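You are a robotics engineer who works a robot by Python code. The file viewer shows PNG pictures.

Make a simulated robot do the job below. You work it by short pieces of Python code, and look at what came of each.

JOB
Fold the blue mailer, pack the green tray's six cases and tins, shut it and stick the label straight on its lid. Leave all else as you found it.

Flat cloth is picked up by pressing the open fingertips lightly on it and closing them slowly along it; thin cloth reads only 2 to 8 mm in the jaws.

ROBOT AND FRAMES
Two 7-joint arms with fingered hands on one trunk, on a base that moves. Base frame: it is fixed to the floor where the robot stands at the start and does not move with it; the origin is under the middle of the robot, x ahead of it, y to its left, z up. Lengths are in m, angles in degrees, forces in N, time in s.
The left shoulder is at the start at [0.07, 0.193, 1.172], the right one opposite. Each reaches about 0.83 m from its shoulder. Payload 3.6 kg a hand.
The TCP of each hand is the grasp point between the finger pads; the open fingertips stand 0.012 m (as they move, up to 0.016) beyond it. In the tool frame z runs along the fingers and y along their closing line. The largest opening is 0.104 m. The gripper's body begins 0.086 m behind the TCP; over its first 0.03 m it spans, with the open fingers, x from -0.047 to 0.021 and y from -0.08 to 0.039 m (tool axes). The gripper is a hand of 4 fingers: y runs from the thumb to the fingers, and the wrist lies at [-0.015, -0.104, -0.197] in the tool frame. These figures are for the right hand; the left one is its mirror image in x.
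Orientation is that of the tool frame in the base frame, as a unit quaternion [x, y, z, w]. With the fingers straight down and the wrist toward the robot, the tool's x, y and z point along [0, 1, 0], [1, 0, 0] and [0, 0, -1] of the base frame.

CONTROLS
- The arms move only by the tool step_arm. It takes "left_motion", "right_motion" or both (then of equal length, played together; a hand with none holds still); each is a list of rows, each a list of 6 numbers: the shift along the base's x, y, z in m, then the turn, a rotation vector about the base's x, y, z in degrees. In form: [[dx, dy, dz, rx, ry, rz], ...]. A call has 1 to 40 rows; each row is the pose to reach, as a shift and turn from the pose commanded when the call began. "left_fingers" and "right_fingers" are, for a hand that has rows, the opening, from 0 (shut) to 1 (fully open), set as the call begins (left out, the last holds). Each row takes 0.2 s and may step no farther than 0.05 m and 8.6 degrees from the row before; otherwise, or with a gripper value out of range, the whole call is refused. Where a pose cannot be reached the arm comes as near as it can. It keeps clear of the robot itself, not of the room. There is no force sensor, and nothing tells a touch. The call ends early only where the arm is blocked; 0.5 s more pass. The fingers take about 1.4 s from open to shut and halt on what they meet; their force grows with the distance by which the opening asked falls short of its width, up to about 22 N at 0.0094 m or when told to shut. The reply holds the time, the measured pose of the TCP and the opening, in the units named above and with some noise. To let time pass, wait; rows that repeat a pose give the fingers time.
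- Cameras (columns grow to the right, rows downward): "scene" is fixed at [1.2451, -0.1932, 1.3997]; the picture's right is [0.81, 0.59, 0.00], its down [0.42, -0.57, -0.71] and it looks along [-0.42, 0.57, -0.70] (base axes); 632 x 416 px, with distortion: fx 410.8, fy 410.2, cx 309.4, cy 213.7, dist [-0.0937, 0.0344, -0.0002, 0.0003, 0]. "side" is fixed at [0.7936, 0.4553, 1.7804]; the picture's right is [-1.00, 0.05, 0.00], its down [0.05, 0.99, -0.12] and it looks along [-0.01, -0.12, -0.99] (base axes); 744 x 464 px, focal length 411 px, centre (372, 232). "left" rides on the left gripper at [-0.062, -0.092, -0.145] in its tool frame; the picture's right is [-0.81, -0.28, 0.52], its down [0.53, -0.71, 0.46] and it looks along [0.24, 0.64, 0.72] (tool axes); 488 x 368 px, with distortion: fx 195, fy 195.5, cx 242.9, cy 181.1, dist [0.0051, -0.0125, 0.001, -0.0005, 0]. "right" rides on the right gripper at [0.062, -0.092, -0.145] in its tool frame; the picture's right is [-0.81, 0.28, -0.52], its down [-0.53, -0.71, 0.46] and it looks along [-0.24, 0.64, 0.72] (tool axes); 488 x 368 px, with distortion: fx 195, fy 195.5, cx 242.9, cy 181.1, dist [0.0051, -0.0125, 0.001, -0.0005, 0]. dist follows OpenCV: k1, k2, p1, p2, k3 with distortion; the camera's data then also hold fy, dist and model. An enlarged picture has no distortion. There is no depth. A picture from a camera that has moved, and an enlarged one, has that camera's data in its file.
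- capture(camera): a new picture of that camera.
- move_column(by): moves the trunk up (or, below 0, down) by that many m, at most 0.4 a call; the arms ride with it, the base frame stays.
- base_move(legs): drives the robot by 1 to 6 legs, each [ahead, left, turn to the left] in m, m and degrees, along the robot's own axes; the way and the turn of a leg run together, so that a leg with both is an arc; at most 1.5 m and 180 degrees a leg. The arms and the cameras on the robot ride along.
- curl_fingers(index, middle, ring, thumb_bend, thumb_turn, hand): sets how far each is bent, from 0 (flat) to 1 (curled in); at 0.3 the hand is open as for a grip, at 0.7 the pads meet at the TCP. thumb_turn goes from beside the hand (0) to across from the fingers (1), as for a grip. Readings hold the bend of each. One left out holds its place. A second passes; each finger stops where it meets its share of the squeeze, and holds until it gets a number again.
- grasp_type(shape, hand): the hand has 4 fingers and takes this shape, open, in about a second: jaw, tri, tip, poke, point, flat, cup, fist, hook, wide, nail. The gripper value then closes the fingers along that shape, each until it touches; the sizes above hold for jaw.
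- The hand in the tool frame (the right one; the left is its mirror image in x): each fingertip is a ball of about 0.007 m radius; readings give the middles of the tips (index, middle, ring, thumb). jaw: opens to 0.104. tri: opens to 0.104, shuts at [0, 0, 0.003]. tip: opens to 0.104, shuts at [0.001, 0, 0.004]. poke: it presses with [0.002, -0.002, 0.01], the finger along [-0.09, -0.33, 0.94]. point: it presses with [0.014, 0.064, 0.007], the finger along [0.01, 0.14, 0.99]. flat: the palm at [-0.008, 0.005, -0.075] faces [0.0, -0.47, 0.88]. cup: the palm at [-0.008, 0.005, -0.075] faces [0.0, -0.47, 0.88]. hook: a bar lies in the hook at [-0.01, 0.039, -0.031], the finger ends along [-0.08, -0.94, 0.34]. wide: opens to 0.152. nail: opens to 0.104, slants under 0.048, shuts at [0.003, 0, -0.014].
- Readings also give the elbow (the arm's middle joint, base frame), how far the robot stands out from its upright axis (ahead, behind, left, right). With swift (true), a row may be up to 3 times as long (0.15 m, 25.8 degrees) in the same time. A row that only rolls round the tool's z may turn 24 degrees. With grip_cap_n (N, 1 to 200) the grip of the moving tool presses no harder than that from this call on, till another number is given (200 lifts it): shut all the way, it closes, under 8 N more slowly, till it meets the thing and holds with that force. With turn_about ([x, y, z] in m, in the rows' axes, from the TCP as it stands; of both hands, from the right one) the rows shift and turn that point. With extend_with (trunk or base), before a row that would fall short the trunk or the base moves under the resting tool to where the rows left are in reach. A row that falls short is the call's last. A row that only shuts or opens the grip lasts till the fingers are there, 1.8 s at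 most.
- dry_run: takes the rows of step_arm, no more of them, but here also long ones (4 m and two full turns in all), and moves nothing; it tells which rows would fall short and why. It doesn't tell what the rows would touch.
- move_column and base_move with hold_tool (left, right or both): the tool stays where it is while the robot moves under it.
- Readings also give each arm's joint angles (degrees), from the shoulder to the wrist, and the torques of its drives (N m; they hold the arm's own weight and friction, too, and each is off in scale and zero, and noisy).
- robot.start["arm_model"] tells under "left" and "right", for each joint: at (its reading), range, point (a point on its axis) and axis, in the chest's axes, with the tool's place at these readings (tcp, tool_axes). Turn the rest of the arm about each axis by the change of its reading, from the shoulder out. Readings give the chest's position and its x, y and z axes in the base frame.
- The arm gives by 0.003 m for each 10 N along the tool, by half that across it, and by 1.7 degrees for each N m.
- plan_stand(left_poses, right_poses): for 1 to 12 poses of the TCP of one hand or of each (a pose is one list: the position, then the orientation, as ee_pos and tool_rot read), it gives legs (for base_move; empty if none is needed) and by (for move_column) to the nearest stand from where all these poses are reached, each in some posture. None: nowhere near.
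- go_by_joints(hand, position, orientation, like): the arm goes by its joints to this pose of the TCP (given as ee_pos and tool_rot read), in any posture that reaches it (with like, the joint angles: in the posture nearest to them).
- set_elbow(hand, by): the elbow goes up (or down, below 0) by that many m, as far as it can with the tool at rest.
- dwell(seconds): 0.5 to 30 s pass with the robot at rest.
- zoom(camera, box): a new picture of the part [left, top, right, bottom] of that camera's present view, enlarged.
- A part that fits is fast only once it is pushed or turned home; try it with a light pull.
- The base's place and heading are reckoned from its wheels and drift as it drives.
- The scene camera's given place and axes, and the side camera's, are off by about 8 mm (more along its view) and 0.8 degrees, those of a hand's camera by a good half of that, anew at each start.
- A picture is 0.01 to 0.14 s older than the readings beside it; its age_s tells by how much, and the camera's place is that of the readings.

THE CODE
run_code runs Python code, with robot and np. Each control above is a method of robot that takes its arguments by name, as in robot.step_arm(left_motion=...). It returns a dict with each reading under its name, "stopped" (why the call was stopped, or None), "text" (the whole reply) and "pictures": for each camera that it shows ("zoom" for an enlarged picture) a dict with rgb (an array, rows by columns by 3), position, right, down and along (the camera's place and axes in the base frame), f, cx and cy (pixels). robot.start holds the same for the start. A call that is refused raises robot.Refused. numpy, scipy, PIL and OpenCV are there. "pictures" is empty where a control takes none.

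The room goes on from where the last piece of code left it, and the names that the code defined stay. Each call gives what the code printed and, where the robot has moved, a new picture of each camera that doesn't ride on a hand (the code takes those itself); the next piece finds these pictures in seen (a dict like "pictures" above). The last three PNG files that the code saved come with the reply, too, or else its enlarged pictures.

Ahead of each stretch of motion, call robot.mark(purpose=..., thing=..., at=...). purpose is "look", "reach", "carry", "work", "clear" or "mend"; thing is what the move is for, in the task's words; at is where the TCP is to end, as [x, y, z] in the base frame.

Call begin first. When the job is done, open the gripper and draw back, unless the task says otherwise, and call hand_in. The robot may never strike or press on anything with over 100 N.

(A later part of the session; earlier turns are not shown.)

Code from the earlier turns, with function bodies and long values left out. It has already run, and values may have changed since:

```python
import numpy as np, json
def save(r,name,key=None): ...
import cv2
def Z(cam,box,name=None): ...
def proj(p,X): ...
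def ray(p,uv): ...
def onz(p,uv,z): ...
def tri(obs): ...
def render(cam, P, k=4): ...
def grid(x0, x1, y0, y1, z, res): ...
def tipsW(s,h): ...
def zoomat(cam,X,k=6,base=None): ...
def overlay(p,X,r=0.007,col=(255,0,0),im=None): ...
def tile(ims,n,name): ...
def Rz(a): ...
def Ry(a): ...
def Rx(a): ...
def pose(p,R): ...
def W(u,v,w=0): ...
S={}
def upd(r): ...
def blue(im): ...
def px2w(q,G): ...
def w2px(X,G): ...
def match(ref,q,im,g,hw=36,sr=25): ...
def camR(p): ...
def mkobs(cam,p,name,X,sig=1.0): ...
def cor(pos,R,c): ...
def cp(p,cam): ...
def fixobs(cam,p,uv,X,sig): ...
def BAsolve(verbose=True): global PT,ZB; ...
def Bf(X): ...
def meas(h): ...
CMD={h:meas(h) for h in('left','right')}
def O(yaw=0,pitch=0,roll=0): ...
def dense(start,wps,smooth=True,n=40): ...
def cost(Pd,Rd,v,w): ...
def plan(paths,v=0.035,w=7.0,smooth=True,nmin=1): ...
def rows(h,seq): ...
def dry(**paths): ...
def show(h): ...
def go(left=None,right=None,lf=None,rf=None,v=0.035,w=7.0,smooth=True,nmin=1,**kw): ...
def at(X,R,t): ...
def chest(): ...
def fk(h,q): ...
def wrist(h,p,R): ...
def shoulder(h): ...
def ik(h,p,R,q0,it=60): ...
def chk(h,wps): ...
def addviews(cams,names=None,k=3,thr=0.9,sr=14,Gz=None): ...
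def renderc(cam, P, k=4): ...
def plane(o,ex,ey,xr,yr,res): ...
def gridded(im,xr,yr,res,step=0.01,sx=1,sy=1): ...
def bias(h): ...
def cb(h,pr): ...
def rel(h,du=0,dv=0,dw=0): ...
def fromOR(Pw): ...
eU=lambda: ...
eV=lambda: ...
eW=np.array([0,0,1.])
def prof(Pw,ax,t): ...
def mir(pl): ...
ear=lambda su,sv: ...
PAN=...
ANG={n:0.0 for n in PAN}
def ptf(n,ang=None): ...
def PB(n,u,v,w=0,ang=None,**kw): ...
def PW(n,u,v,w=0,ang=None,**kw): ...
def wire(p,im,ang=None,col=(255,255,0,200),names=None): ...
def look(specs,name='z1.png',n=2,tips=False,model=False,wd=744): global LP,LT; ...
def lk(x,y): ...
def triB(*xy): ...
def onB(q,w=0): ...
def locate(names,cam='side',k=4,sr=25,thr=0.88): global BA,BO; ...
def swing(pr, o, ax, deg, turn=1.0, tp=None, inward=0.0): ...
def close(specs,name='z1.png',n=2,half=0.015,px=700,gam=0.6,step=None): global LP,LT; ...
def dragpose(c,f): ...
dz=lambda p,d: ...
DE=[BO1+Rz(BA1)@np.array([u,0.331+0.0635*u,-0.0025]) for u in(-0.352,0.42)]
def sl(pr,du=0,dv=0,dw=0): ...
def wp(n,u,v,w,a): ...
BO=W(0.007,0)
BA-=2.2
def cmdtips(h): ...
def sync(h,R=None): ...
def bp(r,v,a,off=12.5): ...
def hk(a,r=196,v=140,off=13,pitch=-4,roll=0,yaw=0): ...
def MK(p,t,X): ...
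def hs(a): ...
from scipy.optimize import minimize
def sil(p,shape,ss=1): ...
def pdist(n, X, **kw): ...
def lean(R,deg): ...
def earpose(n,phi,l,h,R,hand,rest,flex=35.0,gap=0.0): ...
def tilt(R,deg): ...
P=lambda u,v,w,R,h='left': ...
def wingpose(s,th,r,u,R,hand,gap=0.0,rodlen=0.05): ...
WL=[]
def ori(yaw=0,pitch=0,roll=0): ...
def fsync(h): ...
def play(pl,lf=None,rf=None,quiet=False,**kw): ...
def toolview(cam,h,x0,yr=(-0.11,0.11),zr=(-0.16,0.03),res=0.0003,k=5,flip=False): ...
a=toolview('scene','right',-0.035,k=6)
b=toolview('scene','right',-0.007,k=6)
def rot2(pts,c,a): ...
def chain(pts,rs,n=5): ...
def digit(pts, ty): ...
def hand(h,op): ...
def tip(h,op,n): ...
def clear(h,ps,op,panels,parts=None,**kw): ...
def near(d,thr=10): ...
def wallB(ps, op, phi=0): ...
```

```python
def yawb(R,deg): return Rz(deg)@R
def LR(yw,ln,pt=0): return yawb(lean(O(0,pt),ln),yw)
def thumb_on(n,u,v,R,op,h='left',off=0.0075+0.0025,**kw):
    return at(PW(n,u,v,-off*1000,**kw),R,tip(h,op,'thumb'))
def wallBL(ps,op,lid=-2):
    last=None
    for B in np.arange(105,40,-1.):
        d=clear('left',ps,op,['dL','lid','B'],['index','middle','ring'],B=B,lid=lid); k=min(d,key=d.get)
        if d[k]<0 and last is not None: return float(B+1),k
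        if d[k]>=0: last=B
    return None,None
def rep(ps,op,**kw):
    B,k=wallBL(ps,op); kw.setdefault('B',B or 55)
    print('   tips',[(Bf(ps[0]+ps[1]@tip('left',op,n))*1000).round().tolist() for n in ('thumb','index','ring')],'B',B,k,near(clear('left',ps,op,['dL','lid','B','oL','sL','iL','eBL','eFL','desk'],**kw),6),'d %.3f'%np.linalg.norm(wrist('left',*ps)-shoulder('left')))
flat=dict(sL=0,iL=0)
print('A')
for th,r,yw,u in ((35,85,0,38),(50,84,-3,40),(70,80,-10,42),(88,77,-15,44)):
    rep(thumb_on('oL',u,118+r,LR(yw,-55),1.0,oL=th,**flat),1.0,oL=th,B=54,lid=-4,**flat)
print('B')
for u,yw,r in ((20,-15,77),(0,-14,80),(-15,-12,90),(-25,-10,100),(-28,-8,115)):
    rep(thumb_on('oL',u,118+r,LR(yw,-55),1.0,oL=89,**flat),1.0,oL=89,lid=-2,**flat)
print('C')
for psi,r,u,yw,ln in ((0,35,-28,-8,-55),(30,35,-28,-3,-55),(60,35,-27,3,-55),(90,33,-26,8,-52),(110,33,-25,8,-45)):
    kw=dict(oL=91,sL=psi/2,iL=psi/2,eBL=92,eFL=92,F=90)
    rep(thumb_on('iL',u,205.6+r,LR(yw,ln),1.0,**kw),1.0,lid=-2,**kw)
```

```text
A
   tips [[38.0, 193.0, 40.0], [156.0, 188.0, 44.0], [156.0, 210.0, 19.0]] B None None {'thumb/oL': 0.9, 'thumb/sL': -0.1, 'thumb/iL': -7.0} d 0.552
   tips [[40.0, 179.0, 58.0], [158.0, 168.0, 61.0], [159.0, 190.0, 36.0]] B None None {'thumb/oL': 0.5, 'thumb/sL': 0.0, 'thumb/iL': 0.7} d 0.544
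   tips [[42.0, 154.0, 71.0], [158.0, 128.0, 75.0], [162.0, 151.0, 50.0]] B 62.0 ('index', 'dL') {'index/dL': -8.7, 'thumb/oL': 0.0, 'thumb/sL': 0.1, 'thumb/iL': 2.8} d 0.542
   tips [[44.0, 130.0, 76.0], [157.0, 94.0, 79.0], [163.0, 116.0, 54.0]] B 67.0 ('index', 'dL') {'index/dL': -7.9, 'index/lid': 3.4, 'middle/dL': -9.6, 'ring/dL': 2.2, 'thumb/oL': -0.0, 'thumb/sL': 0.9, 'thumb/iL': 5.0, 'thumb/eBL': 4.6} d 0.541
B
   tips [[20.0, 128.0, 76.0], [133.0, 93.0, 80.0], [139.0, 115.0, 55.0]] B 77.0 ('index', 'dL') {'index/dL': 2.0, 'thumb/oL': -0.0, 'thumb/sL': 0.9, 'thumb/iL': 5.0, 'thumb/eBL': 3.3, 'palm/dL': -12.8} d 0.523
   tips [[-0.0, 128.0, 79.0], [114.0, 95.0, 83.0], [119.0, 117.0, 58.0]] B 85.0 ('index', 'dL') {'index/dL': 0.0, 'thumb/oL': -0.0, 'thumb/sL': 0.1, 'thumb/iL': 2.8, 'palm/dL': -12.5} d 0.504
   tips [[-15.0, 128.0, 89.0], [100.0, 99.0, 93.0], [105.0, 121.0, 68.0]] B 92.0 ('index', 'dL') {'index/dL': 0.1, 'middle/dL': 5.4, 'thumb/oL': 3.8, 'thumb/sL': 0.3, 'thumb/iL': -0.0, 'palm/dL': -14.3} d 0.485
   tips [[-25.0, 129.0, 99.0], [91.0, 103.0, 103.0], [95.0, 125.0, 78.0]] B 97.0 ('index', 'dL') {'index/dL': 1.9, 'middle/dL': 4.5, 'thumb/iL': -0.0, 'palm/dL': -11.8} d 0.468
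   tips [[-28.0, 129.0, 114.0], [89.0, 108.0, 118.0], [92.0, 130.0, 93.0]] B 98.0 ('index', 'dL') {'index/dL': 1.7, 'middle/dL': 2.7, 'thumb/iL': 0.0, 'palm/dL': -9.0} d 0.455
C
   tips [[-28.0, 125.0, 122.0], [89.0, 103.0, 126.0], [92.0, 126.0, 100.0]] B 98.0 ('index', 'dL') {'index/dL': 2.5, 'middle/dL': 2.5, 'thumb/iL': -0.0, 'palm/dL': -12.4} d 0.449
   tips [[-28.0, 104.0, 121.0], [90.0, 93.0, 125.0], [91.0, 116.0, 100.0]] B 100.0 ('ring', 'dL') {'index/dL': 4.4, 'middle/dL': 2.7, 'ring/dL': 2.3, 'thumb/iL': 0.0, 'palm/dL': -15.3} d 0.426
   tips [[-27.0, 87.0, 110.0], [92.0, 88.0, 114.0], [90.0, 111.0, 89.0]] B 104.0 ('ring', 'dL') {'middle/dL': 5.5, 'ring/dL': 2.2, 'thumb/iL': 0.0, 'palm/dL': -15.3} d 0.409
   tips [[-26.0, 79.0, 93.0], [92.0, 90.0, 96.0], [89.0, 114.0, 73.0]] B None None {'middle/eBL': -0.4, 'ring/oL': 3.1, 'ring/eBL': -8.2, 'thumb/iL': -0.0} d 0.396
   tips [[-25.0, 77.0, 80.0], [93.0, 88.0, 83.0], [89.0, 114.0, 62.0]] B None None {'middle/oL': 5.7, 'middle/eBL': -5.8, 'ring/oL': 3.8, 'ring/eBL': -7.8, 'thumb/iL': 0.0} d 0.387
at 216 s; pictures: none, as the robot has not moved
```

```python
def pd_fast(n,Xb,ang):
    R,t=ptf(n,ang); Q=((Xb-t)@R)*1000; poly=np.array(PAN[n][3],float); a=poly; b=np.roll(poly,-1,0); ab=b-a
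    ap=Q[:,None,:2]-a; tt=np.clip((ap*ab).sum(-1)/(ab*ab).sum(-1),0,1); d=np.linalg.norm(ap-tt[...,None]*ab,axis=-1).min(1)
    cond=((a[:,1]>Q[:,None,1])!=(b[:,1]>Q[:,None,1]))&(Q[:,None,0]<ab[:,0]*(Q[:,None,1]-a[:,1])/np.where(ab[:,1]==0,1e-9,ab[:,1])+a[:,0])
    d[cond.sum(1)%2==1]=0
    return np.hypot(d,Q[:,2]+1.25),Q
_HC={}
def handc(h,op):
    k=(h,round(op,3))
    if k not in _HC: _HC[k]=hand(h,op)
    return _HC[k]
def clear(h,ps,op,panels,parts=None,**kw):
    H=handc(h,op); ks=list(parts or H); Q=np.vstack([H[k][0] for k in ks]); r=np.hstack([H[k][1] for k in ks])*1000; idx=np.cumsum([0]+[len(H[k][1]) for k in ks])
    Xb=Bf(ps[0]+Q@ps[1].T); ang={**ANG,**kw}; out={}
    for n in panels:
        d=Xb[:,2]*1000+2.5-r if n=='desk' else pd_fast(n,Xb,ang)[0]-r-1.25
        for i,k in enumerate(ks): out[(k,n)]=d[idx[i]:idx[i+1]].min()
    return out
def tip(h,op,n): return handc(h,op)[n][0][-1]
def LR(yw,tl,ln): return Rz(yw)@tilt(lean(O(0,0),ln),tl)
PANL=['dL','lid','B','oL','sL','iL','eBL','eFL','F','desk']
def solveL(n,vflat,kw,x0,op=1.0,gapB=0.0,wt=0.002,show_=True):
    def ps_(x): return thumb_on(n,x[3],vflat,LR(*x[:3]),op,**kw)
    def cost(x):
        ps=ps_(x); d=clear('left',ps,op,PANL,**kw); c=0
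        fb=min(d[(f,'B')] for f in ('index','middle','ring')); c+=(fb-gapB)**2
        for k,v in d.items():
            if k[0]=='thumb' and k[1] in ('oL','sL','iL'): c+=min(v+0.3,0)**2*2
            elif k[1]=='B' and k[0] in ('index','middle','ring'): pass
            else: c+=min(v-6,0)**2*0.5
        q=pd_fast('B',Bf(np.array([ps[0]+ps[1]@tip('left',op,'index')])),{**ANG,**kw})[1][0]
        c+=min(-q[2]-9,0)**2+max(q[1]-104,0)**2*0.3+min(q[0]-76.2-45,0)**2*0.05
        c+=max(np.linalg.norm(wrist('left',*ps)-shoulder('left'))-0.57,0)**2*1e6
        return c+wt*((x[:3]-x0[:3])**2).sum()
    x0=np.array(x0,float); r=minimize(cost,x0,method='Powell',options=dict(xtol=0.1,ftol=1e-3,maxfev=1500)); ps=ps_(r.x)
    if show_: print(r.x.round(0),'c %.1f'%r.fun,[(Bf(ps[0]+ps[1]@tip('left',op,t))*1000).round().tolist() for t in ('thumb','index','ring')],near(clear('left',ps,op,PANL,**kw),6),'d %.3f'%np.linalg.norm(wrist('left',*ps)-shoulder('left')))
    return ps,r.x
import time; t0=time.time()
st=dict(oL=89,sL=0,iL=0,eBL=90,eFL=90,lid=-2)
x=[-15,-12,-60,30]
for B,F_,r in ((54,62,76),(65,68,78),(77,76,82),(88,88,95),(88,88,118)):
    print('B',B,'r',r,end=' '); ps,x=solveL('oL',118+r,{**st,'B':B,'F':F_},x,gapB=4 if B==54 else 0)
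for psi,r in ((30,35),(60,35),(90,33),(110,33),(130,33)):
    print('psi',psi,end=' '); ps,x=solveL('iL',205.6+r,{**st,'B':88,'F':88,'oL':90,'sL':psi/2,'iL':psi/2},x)
print(time.time()-t0)
```

```text
B 54 r 76 [-11. -16. -73.  14.] c 0.4 [[14.0, 128.0, 75.0], [127.0, 104.0, 47.0], [121.0, 118.0, 18.0]] {'index/dL': 6.0, 'index/B': 4.0, 'thumb/oL': 0.0, 'thumb/sL': 1.3, 'thumb/iL': 5.8, 'index/eBL': 6.0} d 0.556
B 65 r 78 [-18. -18. -75.  -1.] c 0.1 [[-1.0, 128.0, 77.0], [107.0, 90.0, 45.0], [101.0, 105.0, 15.0]] {'index/B': 0.1, 'middle/B': 3.4, 'thumb/oL': -0.0, 'thumb/sL': 0.5, 'thumb/iL': 4.2, 'index/eBL': 5.9} d 0.564
B 77 r 82 [-19. -18. -75. -11.] c 0.0 [[-11.0, 128.0, 81.0], [96.0, 89.0, 49.0], [91.0, 103.0, 20.0]] {'index/B': 0.0, 'middle/B': 0.2, 'ring/B': 1.7, 'thumb/oL': 0.1, 'thumb/sL': -0.0, 'thumb/iL': 1.6, 'ring/eBL': 6.0} d 0.557
B 88 r 95 [-20. -18. -76. -16.] c 0.0 [[-16.0, 129.0, 94.0], [91.0, 87.0, 63.0], [86.0, 101.0, 33.0]] {'index/B': 3.8, 'middle/B': 1.1, 'ring/B': 0.0, 'thumb/sL': 2.7, 'thumb/iL': -0.0, 'ring/eBL': 6.0} d 0.549
B 88 r 118 [-20. -21. -78. -11.] c 0.0 [[-11.0, 129.0, 117.0], [93.0, 87.0, 79.0], [86.0, 101.0, 49.0]] {'index/lid': 6.0, 'index/B': 6.0, 'middle/B': 2.1, 'ring/B': 0.0, 'thumb/iL': 0.0, 'ring/eBL': 6.0} d 0.546
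psi 30 [-13. -23. -88. -10.] c 0.3 [[-10.0, 106.0, 121.0], [98.0, 79.0, 80.0], [86.0, 87.0, 49.0]] {'palm/dL': 6.0, 'middle/B': 4.7, 'ring/B': 0.0, 'thumb/iL': -0.0, 'ring/eBL': 6.0} d 0.528
psi 60 [-10. -31. -83.  -1.] c 0.2 [[-1.0, 89.0, 111.0], [101.0, 68.0, 54.0], [86.0, 79.0, 26.0]] {'palm/dL': 6.0, 'ring/B': 0.1, 'ring/oL': 5.9, 'thumb/iL': -0.0, 'ring/eBL': 6.0} d 0.519
psi 90 [-10. -30. -78.  -4.] c 2.5 [[-4.0, 80.0, 93.0], [99.0, 59.0, 39.0], [86.0, 72.0, 12.0]] {'palm/dL': 5.2, 'ring/B': 0.7, 'ring/oL': 4.7, 'thumb/oL': 3.5, 'thumb/sL': -0.4, 'thumb/iL': -0.5, 'ring/eBL': 5.8} d 0.519
psi 110 [ 10. -22. -59.  -9.] c 20.9 [[-9.0, 79.0, 81.0], [101.0, 94.0, 40.0], [88.0, 112.0, 15.0]] {'index/dL': 4.3, 'palm/dL': 5.7, 'ring/B': 2.7, 'ring/oL': 3.0, 'thumb/oL': 4.4, 'thumb/sL': -0.9, 'thumb/iL': -1.0, 'ring/eBL': 3.2} d 0.447
psi 130 [  6. -18. -62. -16.] c 487.7 [[-16.0, 81.0, 68.0], [98.0, 88.0, 35.0], [87.0, 107.0, 9.0]] {'ring/B': 2.5, 'ring/oL': 3.8, 'thumb/oL': -8.1, 'thumb/sL': -9.8, 'thumb/iL': -9.5, 'ring/eBL': 4.0, 'thumb/eFL': 4.6, 'ring/desk': 4.7} d 0.460
18.87032461166382
at 216 s; pictures: none, as the robot has not moved
```

```python
Rpre=LR(-2,-10,-58)
pre=thumb_on('oL',18,118+92,Rpre,1.0,oL=33,sL=0,iL=0)
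print([(Bf(pre[0]+pre[1]@tip('left',1.0,t))*1000).round().tolist() for t in ('thumb','index','ring')],near(clear('left',pre,1.0,PANL,oL=44,sL=1,iL=1,eBL=61),15))
pth=[wingpose('L',th,r,u,lean(O(yw,0),ln),'left') for th,r,yw,ln,u in ((70,90,-32,-44,-5),(52,92,-22,-48,5),(36,94,-12,-52,30))]+[pre]
chk('left',pth)
pl=plan({'left':pth},v=0.03); t=robot.dry_run(left_motion=rows('left',pl['left']))['text']; print(t[:200])
if t.startswith('every'):
    MK('reach',"blue mailer: left side wall and back wall",pre)
    play(pl)
    r=upd(robot.grasp_type(shape='jaw',hand='left')); print(S['left_bend'],S['left_fingertips'])
    ANG.update(oL=44,sL=1,iL=1,eBL=61,eFL=70)
    look([('scene',W(0,0.1,0.08),3.2),('side',W(0,0.1,0.05),3.5),('left',W(0.0,0.12,0.06),1.0),('right',W(0.0,0.12,0.05),1.3)],tips=True,model=True)
```

```text
[[18.0, 200.0, 42.0], [135.0, 191.0, 25.0], [131.0, 213.0, -1.0]] {'middle/desk': 6.4, 'ring/desk': -5.3}
left [-50. 189.  50.] d 0.488 q [ 12.  35.  29.  83. 108. -79. -51.] e 0.0000 elbow [-388.  248.  185.] wrist [-130.  375.  144.]
left [-47. 206.  39.] d 0.500 q [ 12.  36.  30.  79. 108. -77. -44.] e 0.0000 elbow [-387.  250.  186.] wrist [-138.  388.  132.]
left [-28. 216.  26.] d 0.517 q [ 16.  37.  27.  73. 107. -74. -36.] e 0.0000 elbow [-370.  252.  186.] wrist [-126.  393.  119.]
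left [ 77. 198.  31.] d 0.562 q [ 43.  41.   6.  54.  98. -74. -14.] e 0.0001 elbow [-256.  253.  212.] wrist [ -4. 376. 140.]
every row is in reach
left fingertips at the last pose, as now bent (base frame): [[0.792, 0.873, 0.775], [0.717, 0.924, 0.796], [0.711, 0.937, 0.787], [0.76, 0.889, 0.797]]
left tcp [ 75.9 197.3  30. ] err [-0.6 -0.8 -1.3] 0.8 deg open 0.0958 tips [[139.9, 187.4, 30.8], [74.5, 251.0, 52.5], [69.7, 264.2, 43.4], [112.9, 209.8, 53.6]] 
   q [42.7, 40.5, 7.5, 53.3, 96.9, -74.2, -13.3] tau [8.25, 11.2, 3.87, 5.54, 0.8, 0.06, 0.02] elbow [-255.  251.  207.]
[0.3, 0.37, 0.38, 0.33, 0.96] [[-0.0059, 0.059, 0.0032], [0.0107, 0.0508, 0.0046], [0.0272, 0.0488, 0.0016], [-0.0013, -0.0535, 0.0031]]
at 220 s; pictures: scene, side, z1.png
```

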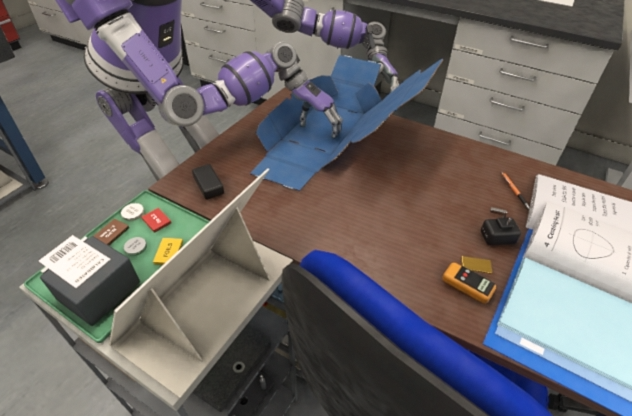

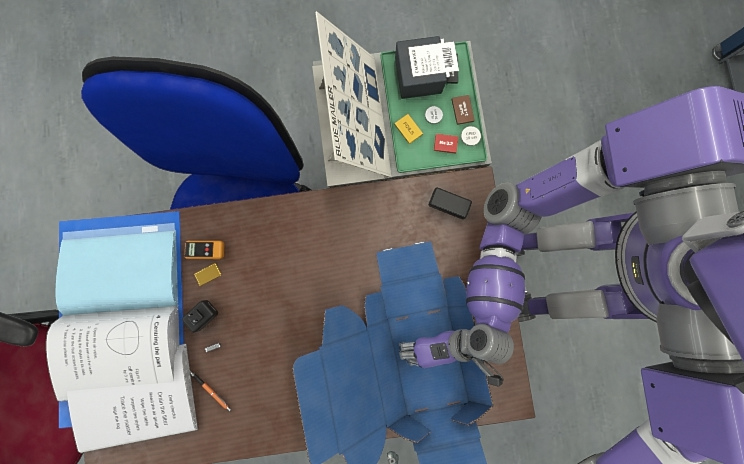

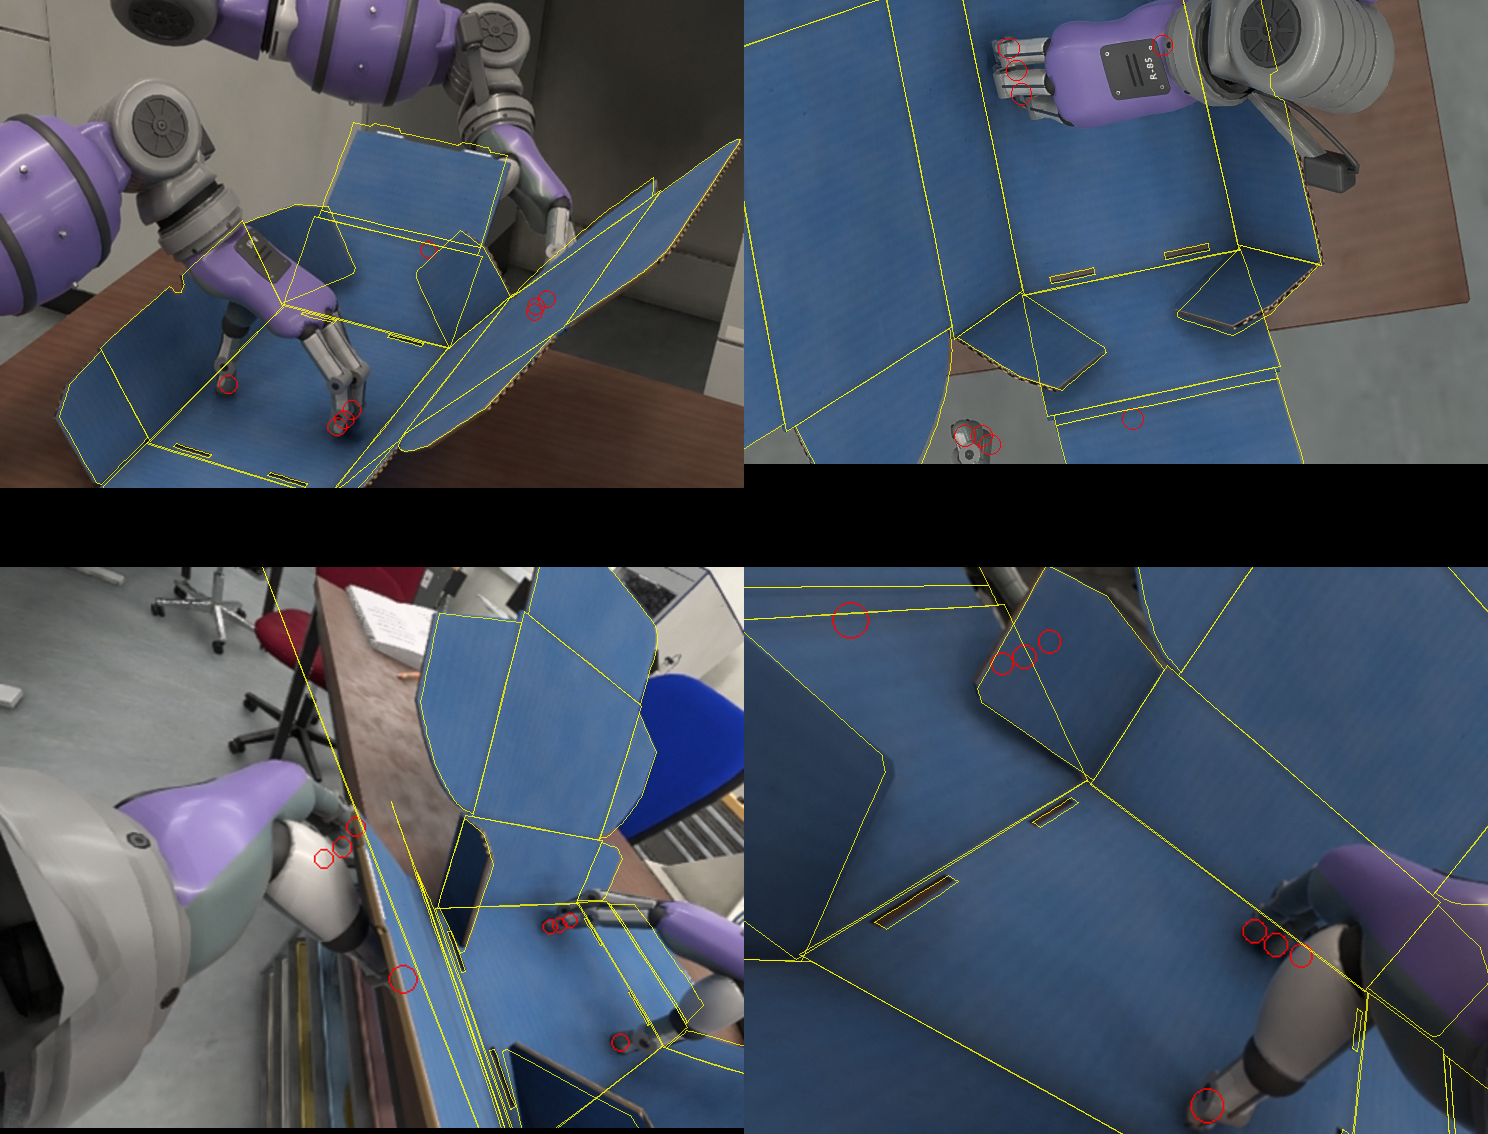

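```python
ANG.update(oL=42)
def fpinch(Fa,h=58,v=-42,pt=None,ln=14,back=0.0):
    pt=(90-Fa)*0.5 if pt is None else pt; Rr=tilt(lean(O(0,0),ln),pt)
    return (PW('F',-76.2-h,v,-1.25,F=Fa)-Rr[:,2]*back,Rr)
g=fpinch(61,pt=17); Rn=CMD['right'][1]
pthR=[(W(-0.006,-0.031,0.04),Rn),(W(-0.03,-0.04,0.098),tilt(lean(O(2,0),4),4)),(W(-0.095,-0.052,0.108),tilt(lean(O(0,0),11),13)),fpinch(61,pt=17,back=0.04),g]
chk('right',pthR+[fpinch(75),fpinch(90)])
pl=plan({'right':pthR},v=0.03); t=robot.dry_run(right_motion=rows('right',pl['right']))['text']; print(t[:400])
for i,ps in enumerate(pl['right']): print(i,(Bf(ps[0])*1000).round(),near(clear('right',ps,0.85 if i<2 else 0.6,['F','eFR','B','lid']),12))
print(near(clear('right',g,0.02,['F']),12),near(clear('right',fpinch(90),0.02,['F'],F=90),12))
```

```text
right [ -6. -31.  40.] d 0.442 q [ 58.  -2. -67.  97.  -5. -90.  59.] e 0.0000 elbow [-228. -310.  165.] wrist [-113.  -54.  235.]
right [-30. -40.  98.] d 0.387 q [ 57.   0. -66. 111.  -7. -99.  60.] e 0.0000 elbow [-232. -320.  163.] wrist [-147.  -72.  286.]
right [-95. -52. 108.] d 0.318 q [ 49.   8. -75. 128. -22. -98.  68.] e 0.0001 elbow [-280. -359.  139.] wrist [-239. -104.  270.]
right [-116.  -52.   87.] d 0.317 q [ 45.  13. -81. 128. -30. -91.  75.] e 0.0001 elbow [-305. -383.  133.] wrist [-270. -114.  236.]
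right [-104.  -42.   50.] d 0.351 q [ 45.  13. -81. 120. -31. -84.  79.] e 0.0000 elbow [-307. -382.  133.] wrist [-259. -104.  198.]
right [-91. -42.  55.] d 0.352 q [ 48.  11. -74. 120. -16. -88.  74.] e 0.0000 elbow [-288. -371.  137.] wrist [-219. -104.  227.]
right [-76. -42.  57.] d 0.364 q [ 50.   8. -68. 117.  -5. -91.  71.] e 0.0002 elbow [-271. -360.  143.] wrist [-180. -104.  244.]
every row is in reach
right fingertips at the last pose, as now bent (base frame): [[0.632, 0.622, 0.804], [0.636, 0.606, 0.8], [0.638, 0.589, 0.801], [0.535, 0.601, 0.774]]
0 [ -5. -31.  29.] {}
1 [ -9. -32.  56.] {}
2 [-17. -36.  81.] {}
3 [-35. -41. 100.] {}
4 [-60. -47. 105.] {}
5 [-87. -51. 108.] {}
6 [-110.  -52.   98.] {}
7 [-115.  -50.   73.] {}
8 [-104.  -42.   50.] {}
{'index/F': -0.9, 'middle/F': -1.8, 'ring/F': -1.8, 'thumb/F': 0.3} {'index/F': -0.2, 'middle/F': -0.2, 'ring/F': -0.2, 'thumb/F': -0.2}
at 220 s; pictures: scene, side
```

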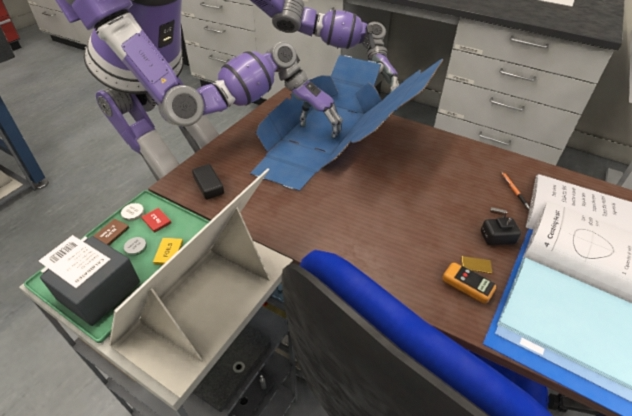

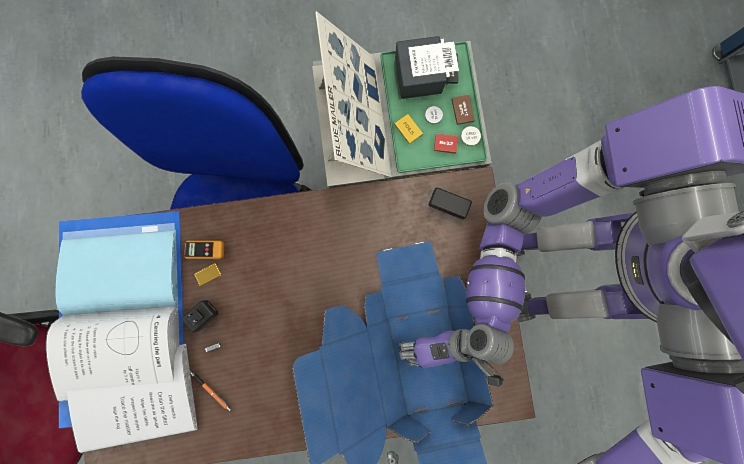

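```python
def fpinch(Fa,h=44,v=-42,pt=None,ln=14,back=0.0,down=0.0):
    pt=(90-Fa)-8 if pt is None else pt; Rr=tilt(lean(O(0,0),ln),pt)
    return (PW('F',-76.2-h,v,-1.25,F=Fa)-Rr[:,2]*back-eW*down,Rr)
g=fpinch(61,pt=22)
pthR=[(W(-0.006,-0.031,0.04),Rn),(W(-0.03,-0.04,0.098),tilt(lean(O(2,0),4),4)),(W(-0.095,-0.052,0.108),tilt(lean(O(0,0),11),15)),fpinch(61,pt=21,back=0.05),g]
pl=plan({'right':pthR},v=0.03); t=robot.dry_run(right_motion=rows('right',pl['right']))['text']; print(t[:60])
print(near(clear('right',g,0.02,['F']),12),near(clear('right',g,0.45,['F','base','desk']),12))
if t.startswith('every'):
    MK('reach',"blue mailer: front wall",g)
    play({'right':pl['right'][:2]},quiet=True)
    play({'right':pl['right'][2:]},rf=0.45)
    look([('scene',W(-0.08,-0.03,0.05),5),('side',W(-0.06,0.0,0.05),3.5),('left',W(-0.08,-0.03,0.05),2),('right',W(-0.1,-0.03,0.05),1.3)],tips=True,model=True)
```

```text
every row is in reach
right fingertips at the last pose, as 
{'index/F': -0.6, 'middle/F': -1.1, 'ring/F': -1.1, 'thumb/F': 0.1} {}
right tcp [-97.2 -40.8  35.2] err [ 0.4  1.2 -2.1] 0.2 deg open 0.0462 tips [[-68.3, -33.6, 44.0], [-67.3, -50.6, 40.6], [-65.8, -66.9, 40.6], [-124.4, -39.3, 20.2]] 
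   q [45.3, 14.2, -84.5, 115.8, -37.2, -80.0, 84.0] tau [4.8, -3.07, 3.79, 7.61, -1.04, 0.39, 0.03] elbow [-305. -387.  137.]
at 222 s; pictures: scene, side, z1.png
```

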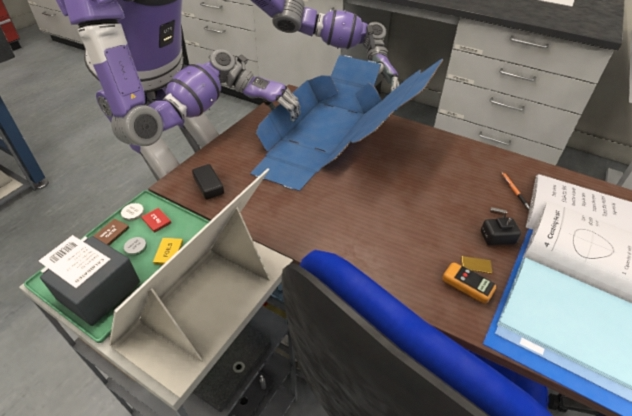

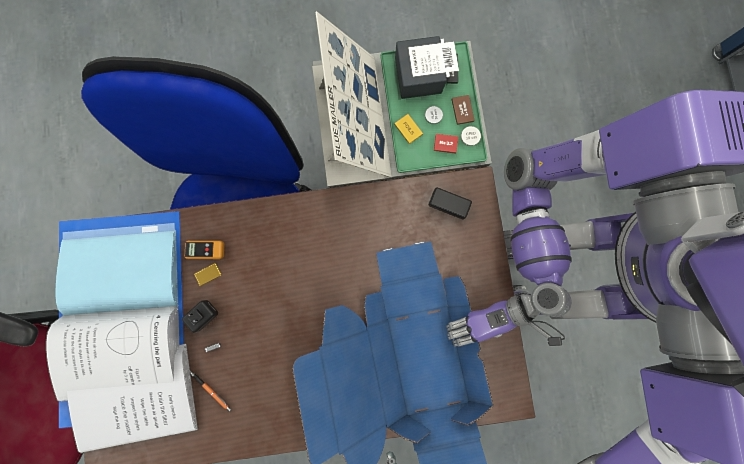

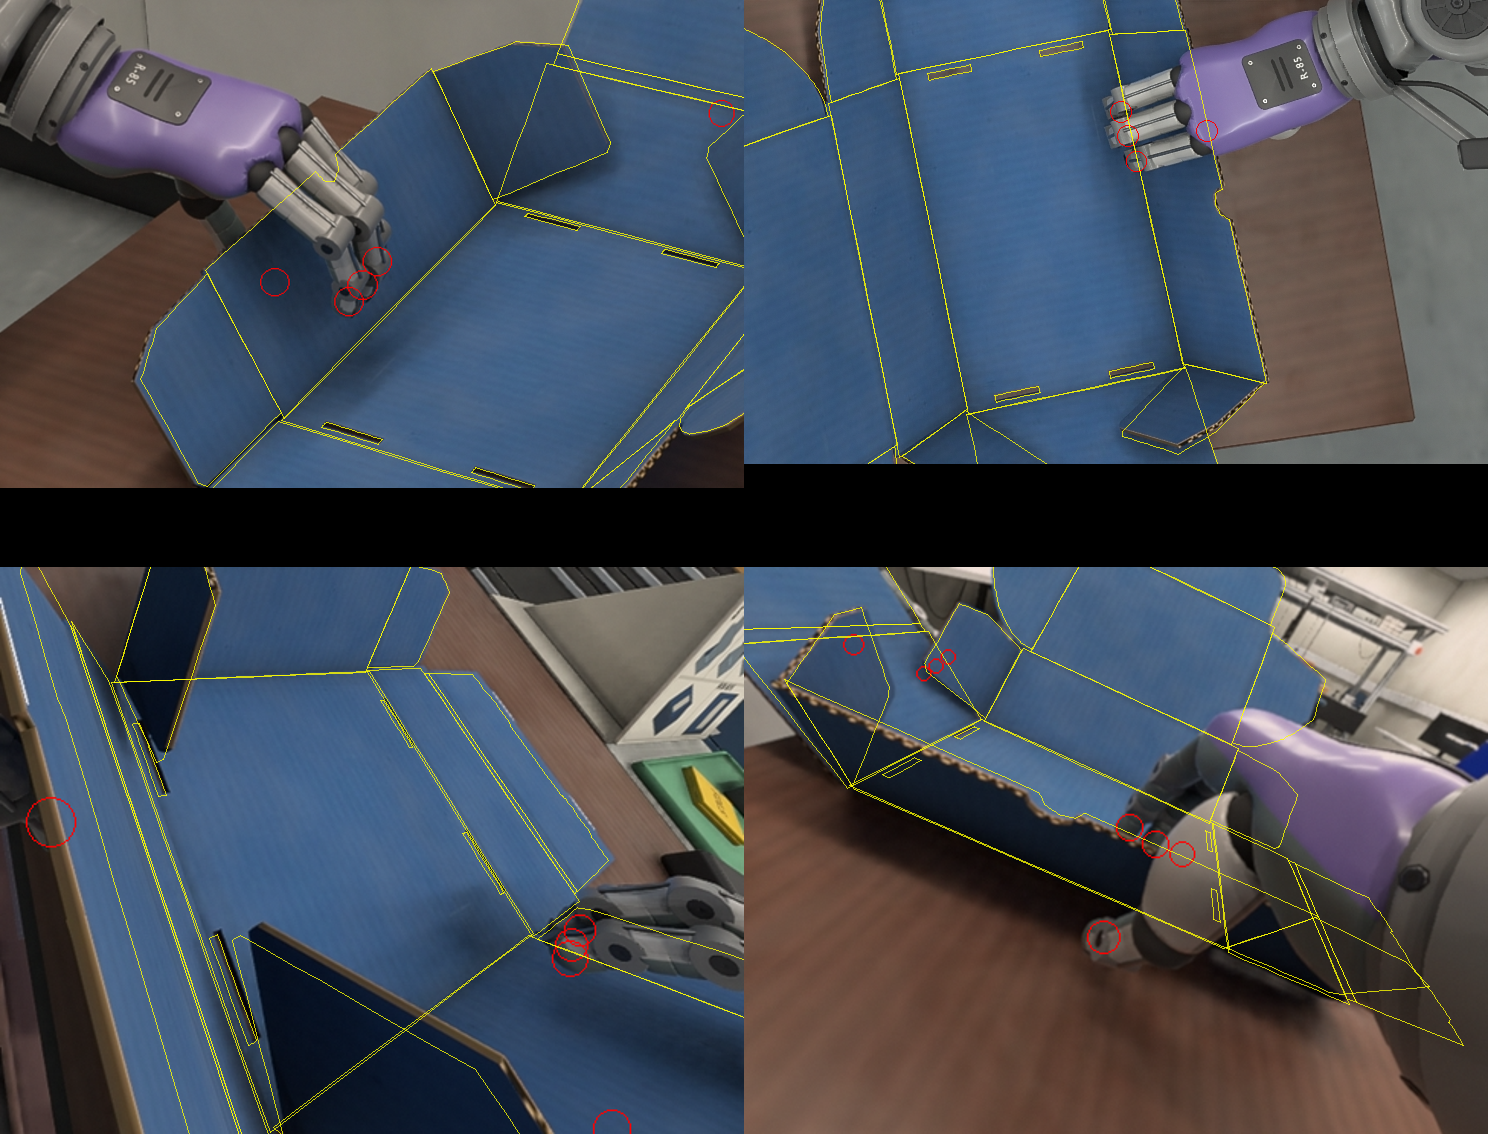

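```python
play({'right':[CMD['right']]},rf=0.0)
MK('work',"blue mailer: hold the front wall upright",fpinch(76))
go(right=[fpinch(68,down=0.0005),fpinch(76,down=0.002)],v=0.012,w=5)
ANG['F']=76; ANG['eFL']=72
look([('scene',W(-0.02,0.0,0.05),3.5),('side',W(-0.02,0.0,0.05),3.5),('left',W(0,0.1,0.05),1),('right',W(-0.1,-0.03,0.05),1.0)],tips=True,model=True)
```

```text
right tcp [-97.8 -41.8  35.2] err [-0.1  0.2 -2.1] 0.1 deg open 0.0005 tips [[-93.4, -34.1, 34.7], [-91.6, -52.2, 31.7], [-89.5, -69.2, 29.9], [-104.7, -41.5, 28.7]] 
   q [45.3, 14.3, -84.4, 115.9, -37.1, -80.0, 83.9] tau [4.29, -3.48, 3.09, 7.32, -0.89, 0.28, 0.06] elbow [-305. -387.  137.]
right tcp [-87.2 -42.3  40. ] err [-0.2 -0.3  0.4] 0.2 deg open 0.0 tips [[-83.4, -36.5, 37.9], [-82.8, -51.7, 35.3], [-82.6, -68.8, 33.6], [-96.1, -42.0, 37.2]] 
   q [48.7, 11.3, -74.9, 117.2, -13.8, -86.0, 75.8] tau [5.81, -3.38, 3.58, 6.34, -0.72, 0.17, 0.0] elbow [-282. -373.  141.]
at 226 s; pictures: scene, side, z1.png
```

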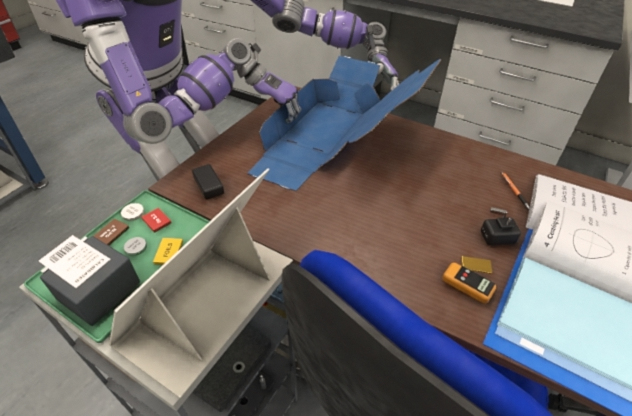

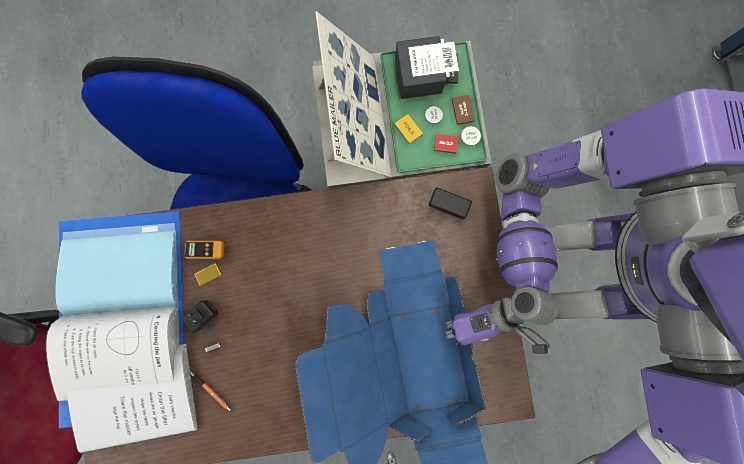

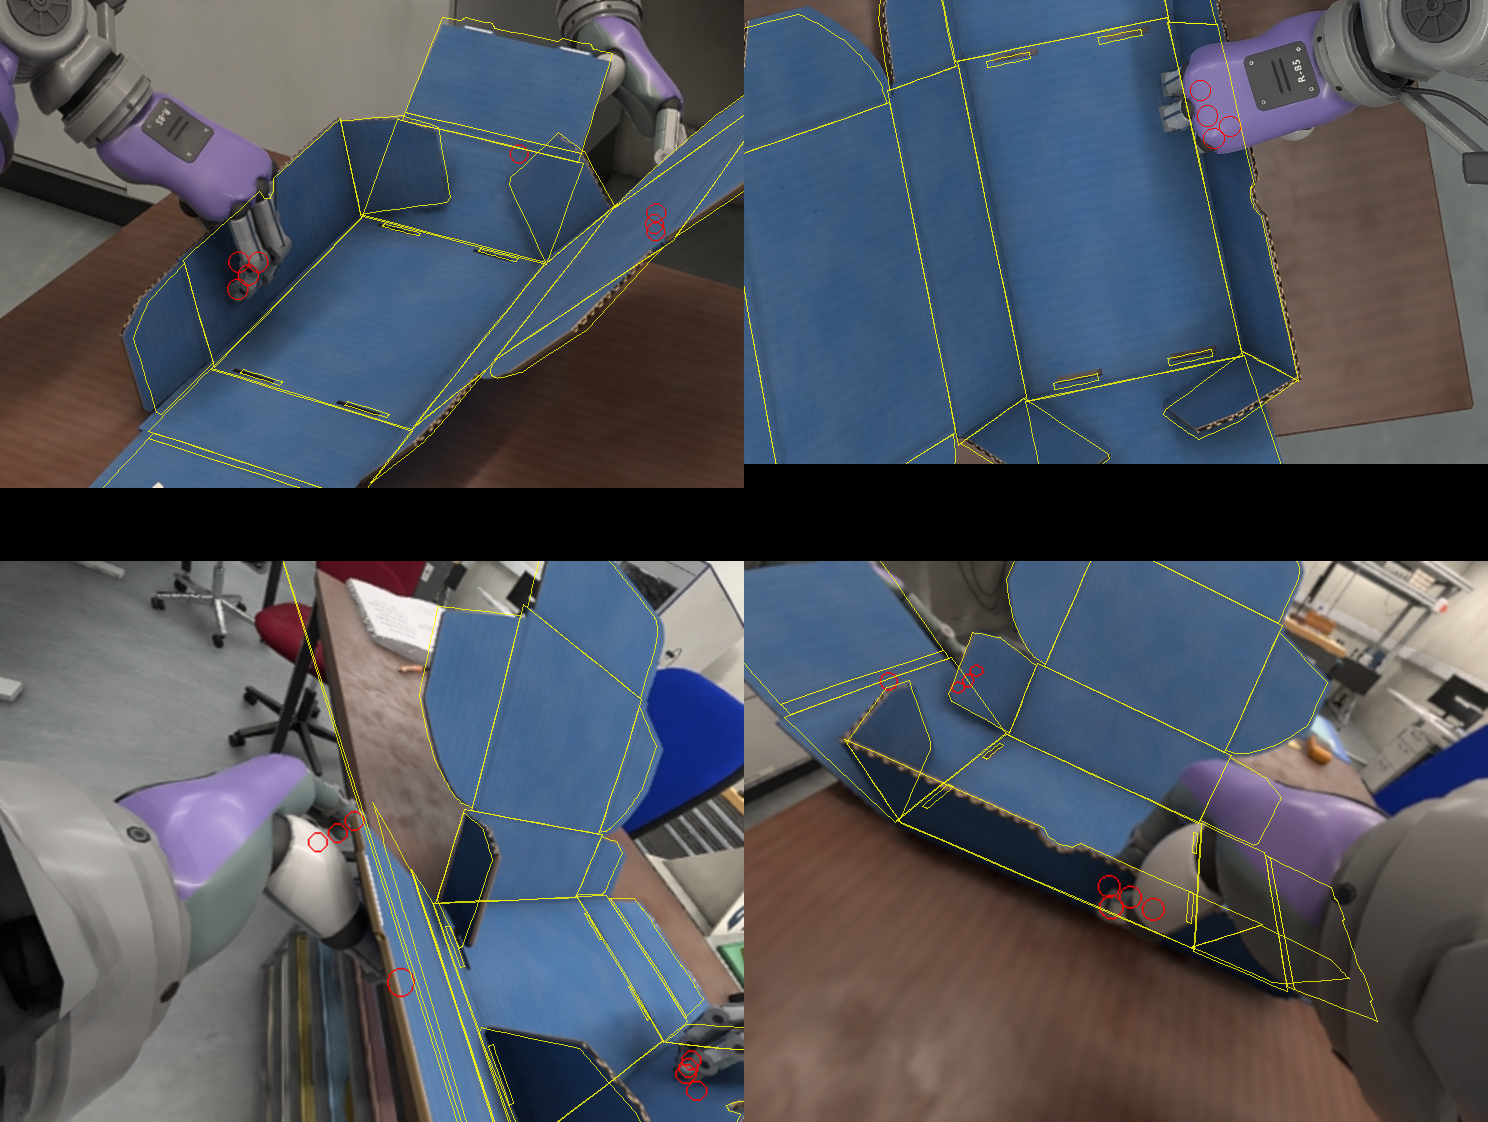

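```python
SL=[(0.0405,0.11175),(-0.0405,0.11175),(0.0405,-0.11175),(-0.0405,-0.11175)]
def slots(use=(0,1,2,3),cam='side',upd_=True):
    global BO,BA
    a=[];c=[]
    for i in use:
        u,v=SL[i]; Pw=plane(W(u,v,-0.0005),eU(),eV(),(-0.028,0.028),(-0.012,0.012),0.0002); im=renderc(cam,Pw,6); m=(blue(im)<0.35).astype(np.uint8)
        n,lab,st,ce=cv2.connectedComponentsWithStats(m)
        if n<2: continue
        k=1+np.argmax(st[1:,4]); L=st[k,2]*0.2; Wd=st[k,3]*0.2
        if 24<L<36 and Wd<8: a.append([u,v]); c.append([u-0.028+ce[k,0]*0.0002,v-0.012+ce[k,1]*0.0002])
    a=np.array(a); c=np.array(c)
    if len(a)<2: print('too few slots',len(a)); return
    a0=a-a.mean(0); c0=c-c.mean(0); th=np.arctan2((a0[:,0]*c0[:,1]-a0[:,1]*c0[:,0]).sum(),(a0*c0).sum()); R2=Rz(np.degrees(th))[:2,:2]; t=c.mean(0)-R2@a.mean(0)
    print(len(a),'slots: shift',(t*1000).round(1),'turn %.2f'%np.degrees(th),'res',(np.abs(a@R2.T+t-c).max()*1000).round(1))
    if upd_: BO=W(t[0],t[1]); BA=BA+np.degrees(th)
slots(); print(BO,BA)
st=dict(sL=1,iL=1,lid=-4,B=52,F=76)
def Lp(yw,tl,ln,u,r,th,n='oL',**kw): return thumb_on(n,u,(118 if n=='oL' else 205.6)+r,LR(yw,tl,ln),1.0,**{**dict(oL=th,sL=0,iL=0),**kw})
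PA=[(-2,-11,-60,18,88,44),(-3,-14,-64,18,82,58),(-6,-17,-69,18,78,73),(-11,-19,-73,18,76,87)]
for a in PA:
    ps=Lp(*a); print([(Bf(ps[0]+ps[1]@tip('left',1.0,t))*1000).round().tolist() for t in ('thumb','index','ring')],near(clear('left',ps,1.0,PANL,oL=a[5],eBL=max(61,a[5]),**st),8),'d %.3f'%np.linalg.norm(wrist('left',*ps)-shoulder('left')))
print(Bf(np.array(DE)) if np.array(DE).shape[1]==3 else DE)
```

```text
4 slots: shift [-4.3 -2.2] turn -0.64 res 0.4
[0.6773 0.6617 0.7419] 8.053467285689901
[[18.0, 187.0, 54.0], [135.0, 179.0, 35.0], [130.0, 199.0, 9.0]] {'thumb/oL': 2.5, 'thumb/sL': 0.1, 'thumb/iL': 0.1, 'ring/desk': 4.3} d 0.553
[[18.0, 169.0, 64.0], [134.0, 159.0, 40.0], [128.0, 177.0, 12.0]] {'thumb/oL': 0.1, 'thumb/sL': 0.0, 'thumb/iL': 1.7, 'ring/desk': 7.5} d 0.550
[[18.0, 149.0, 71.0], [132.0, 134.0, 41.0], [125.0, 150.0, 12.0]] {'thumb/oL': 0.0, 'thumb/sL': 0.5, 'thumb/iL': 4.3, 'ring/desk': 8.0} d 0.553
[[18.0, 131.0, 74.0], [129.0, 106.0, 41.0], [122.0, 121.0, 12.0]] {'index/B': 7.5, 'thumb/oL': 0.0, 'thumb/sL': 1.3, 'thumb/iL': 5.9, 'ring/desk': 7.0} d 0.561
[[-0.2218  0.1835 -0.0025]
 [ 0.5506  0.1416 -0.0025]]
at 226 s; pictures: 981_zoom.png, 984_zoom.png, 987_zoom.png
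```

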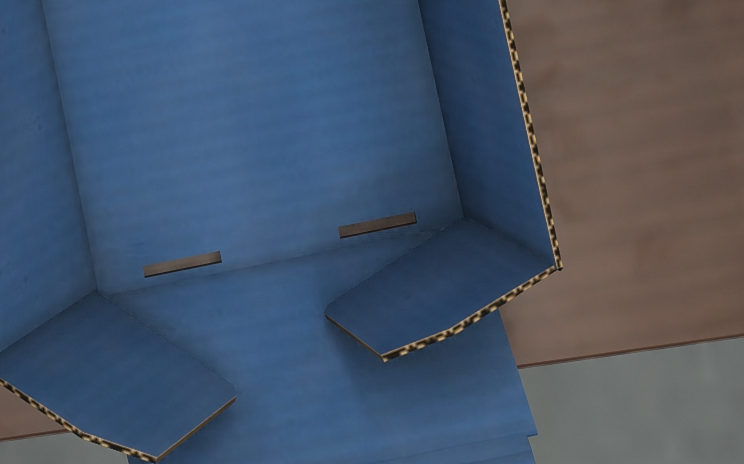

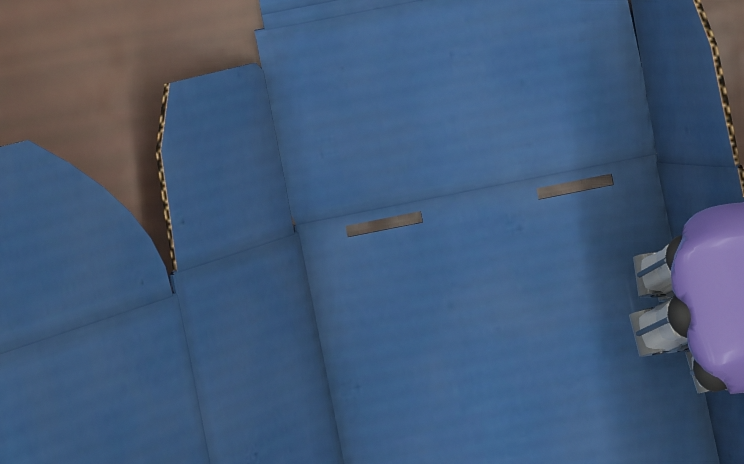

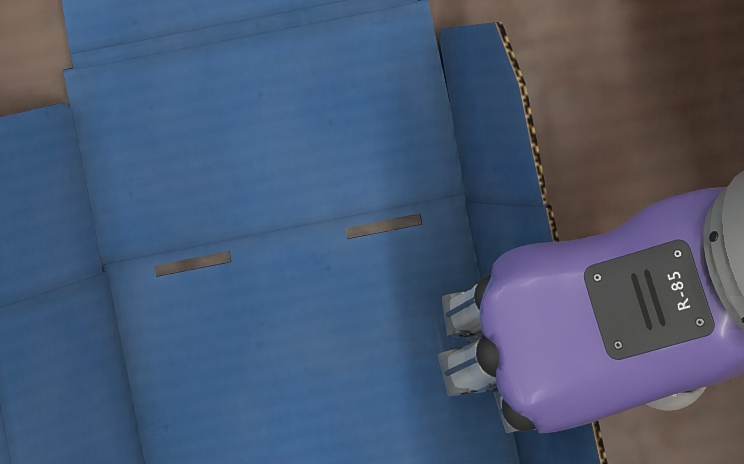

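```python
MK('work',"blue mailer: raise the left side wall",Lp(*PA[-1]))
go(left=[Lp(*a) for a in PA],right=[rel('right',0,0,-0.003)],v=0.018,w=5)
ANG.update(oL=87,sL=0,iL=0,eBL=88,eFL=88,F=79,B=52)
look([('scene',W(0.02,0.06,0.07),3.5),('side',W(0.02,0.08,0.05),3.5),('left',W(0,0.1,0.05),1),('right',W(0.0,0.1,0.05),1.5)],tips=True,model=True)
```

```text
left tcp [ 73.2 121.   54.4] err [-0.   0.7 -0.6] 0.7 deg open 0.0957 tips [[128.5, 105.7, 39.2], [124.0, 111.2, 23.8], [120.9, 119.7, 8.7], [17.5, 131.1, 73.7]] 
   q [46.5, 35.9, 2.9, 54.4, 99.5, -82.2, -0.4] tau [10.1, 8.44, 3.03, 5.69, 1.21, -0.27, -0.01] elbow [-235.  228.  199.]
right tcp [-82.4 -40.6  39.7] err [-0.1  0.1  3.1] 0.2 deg open 0.0 tips [[-78.6, -34.8, 37.6], [-77.4, -50.0, 34.3], [-77.5, -66.5, 33.8], [-91.2, -40.4, 36.8]] 
   q [48.6, 11.3, -75.0, 117.1, -14.2, -85.7, 75.9] tau [4.19, -2.24, 3.02, 4.91, -0.1, 0.01, 0.03] elbow [-274. -374.  141.]
at 229 s; pictures: scene, side, z1.png
```

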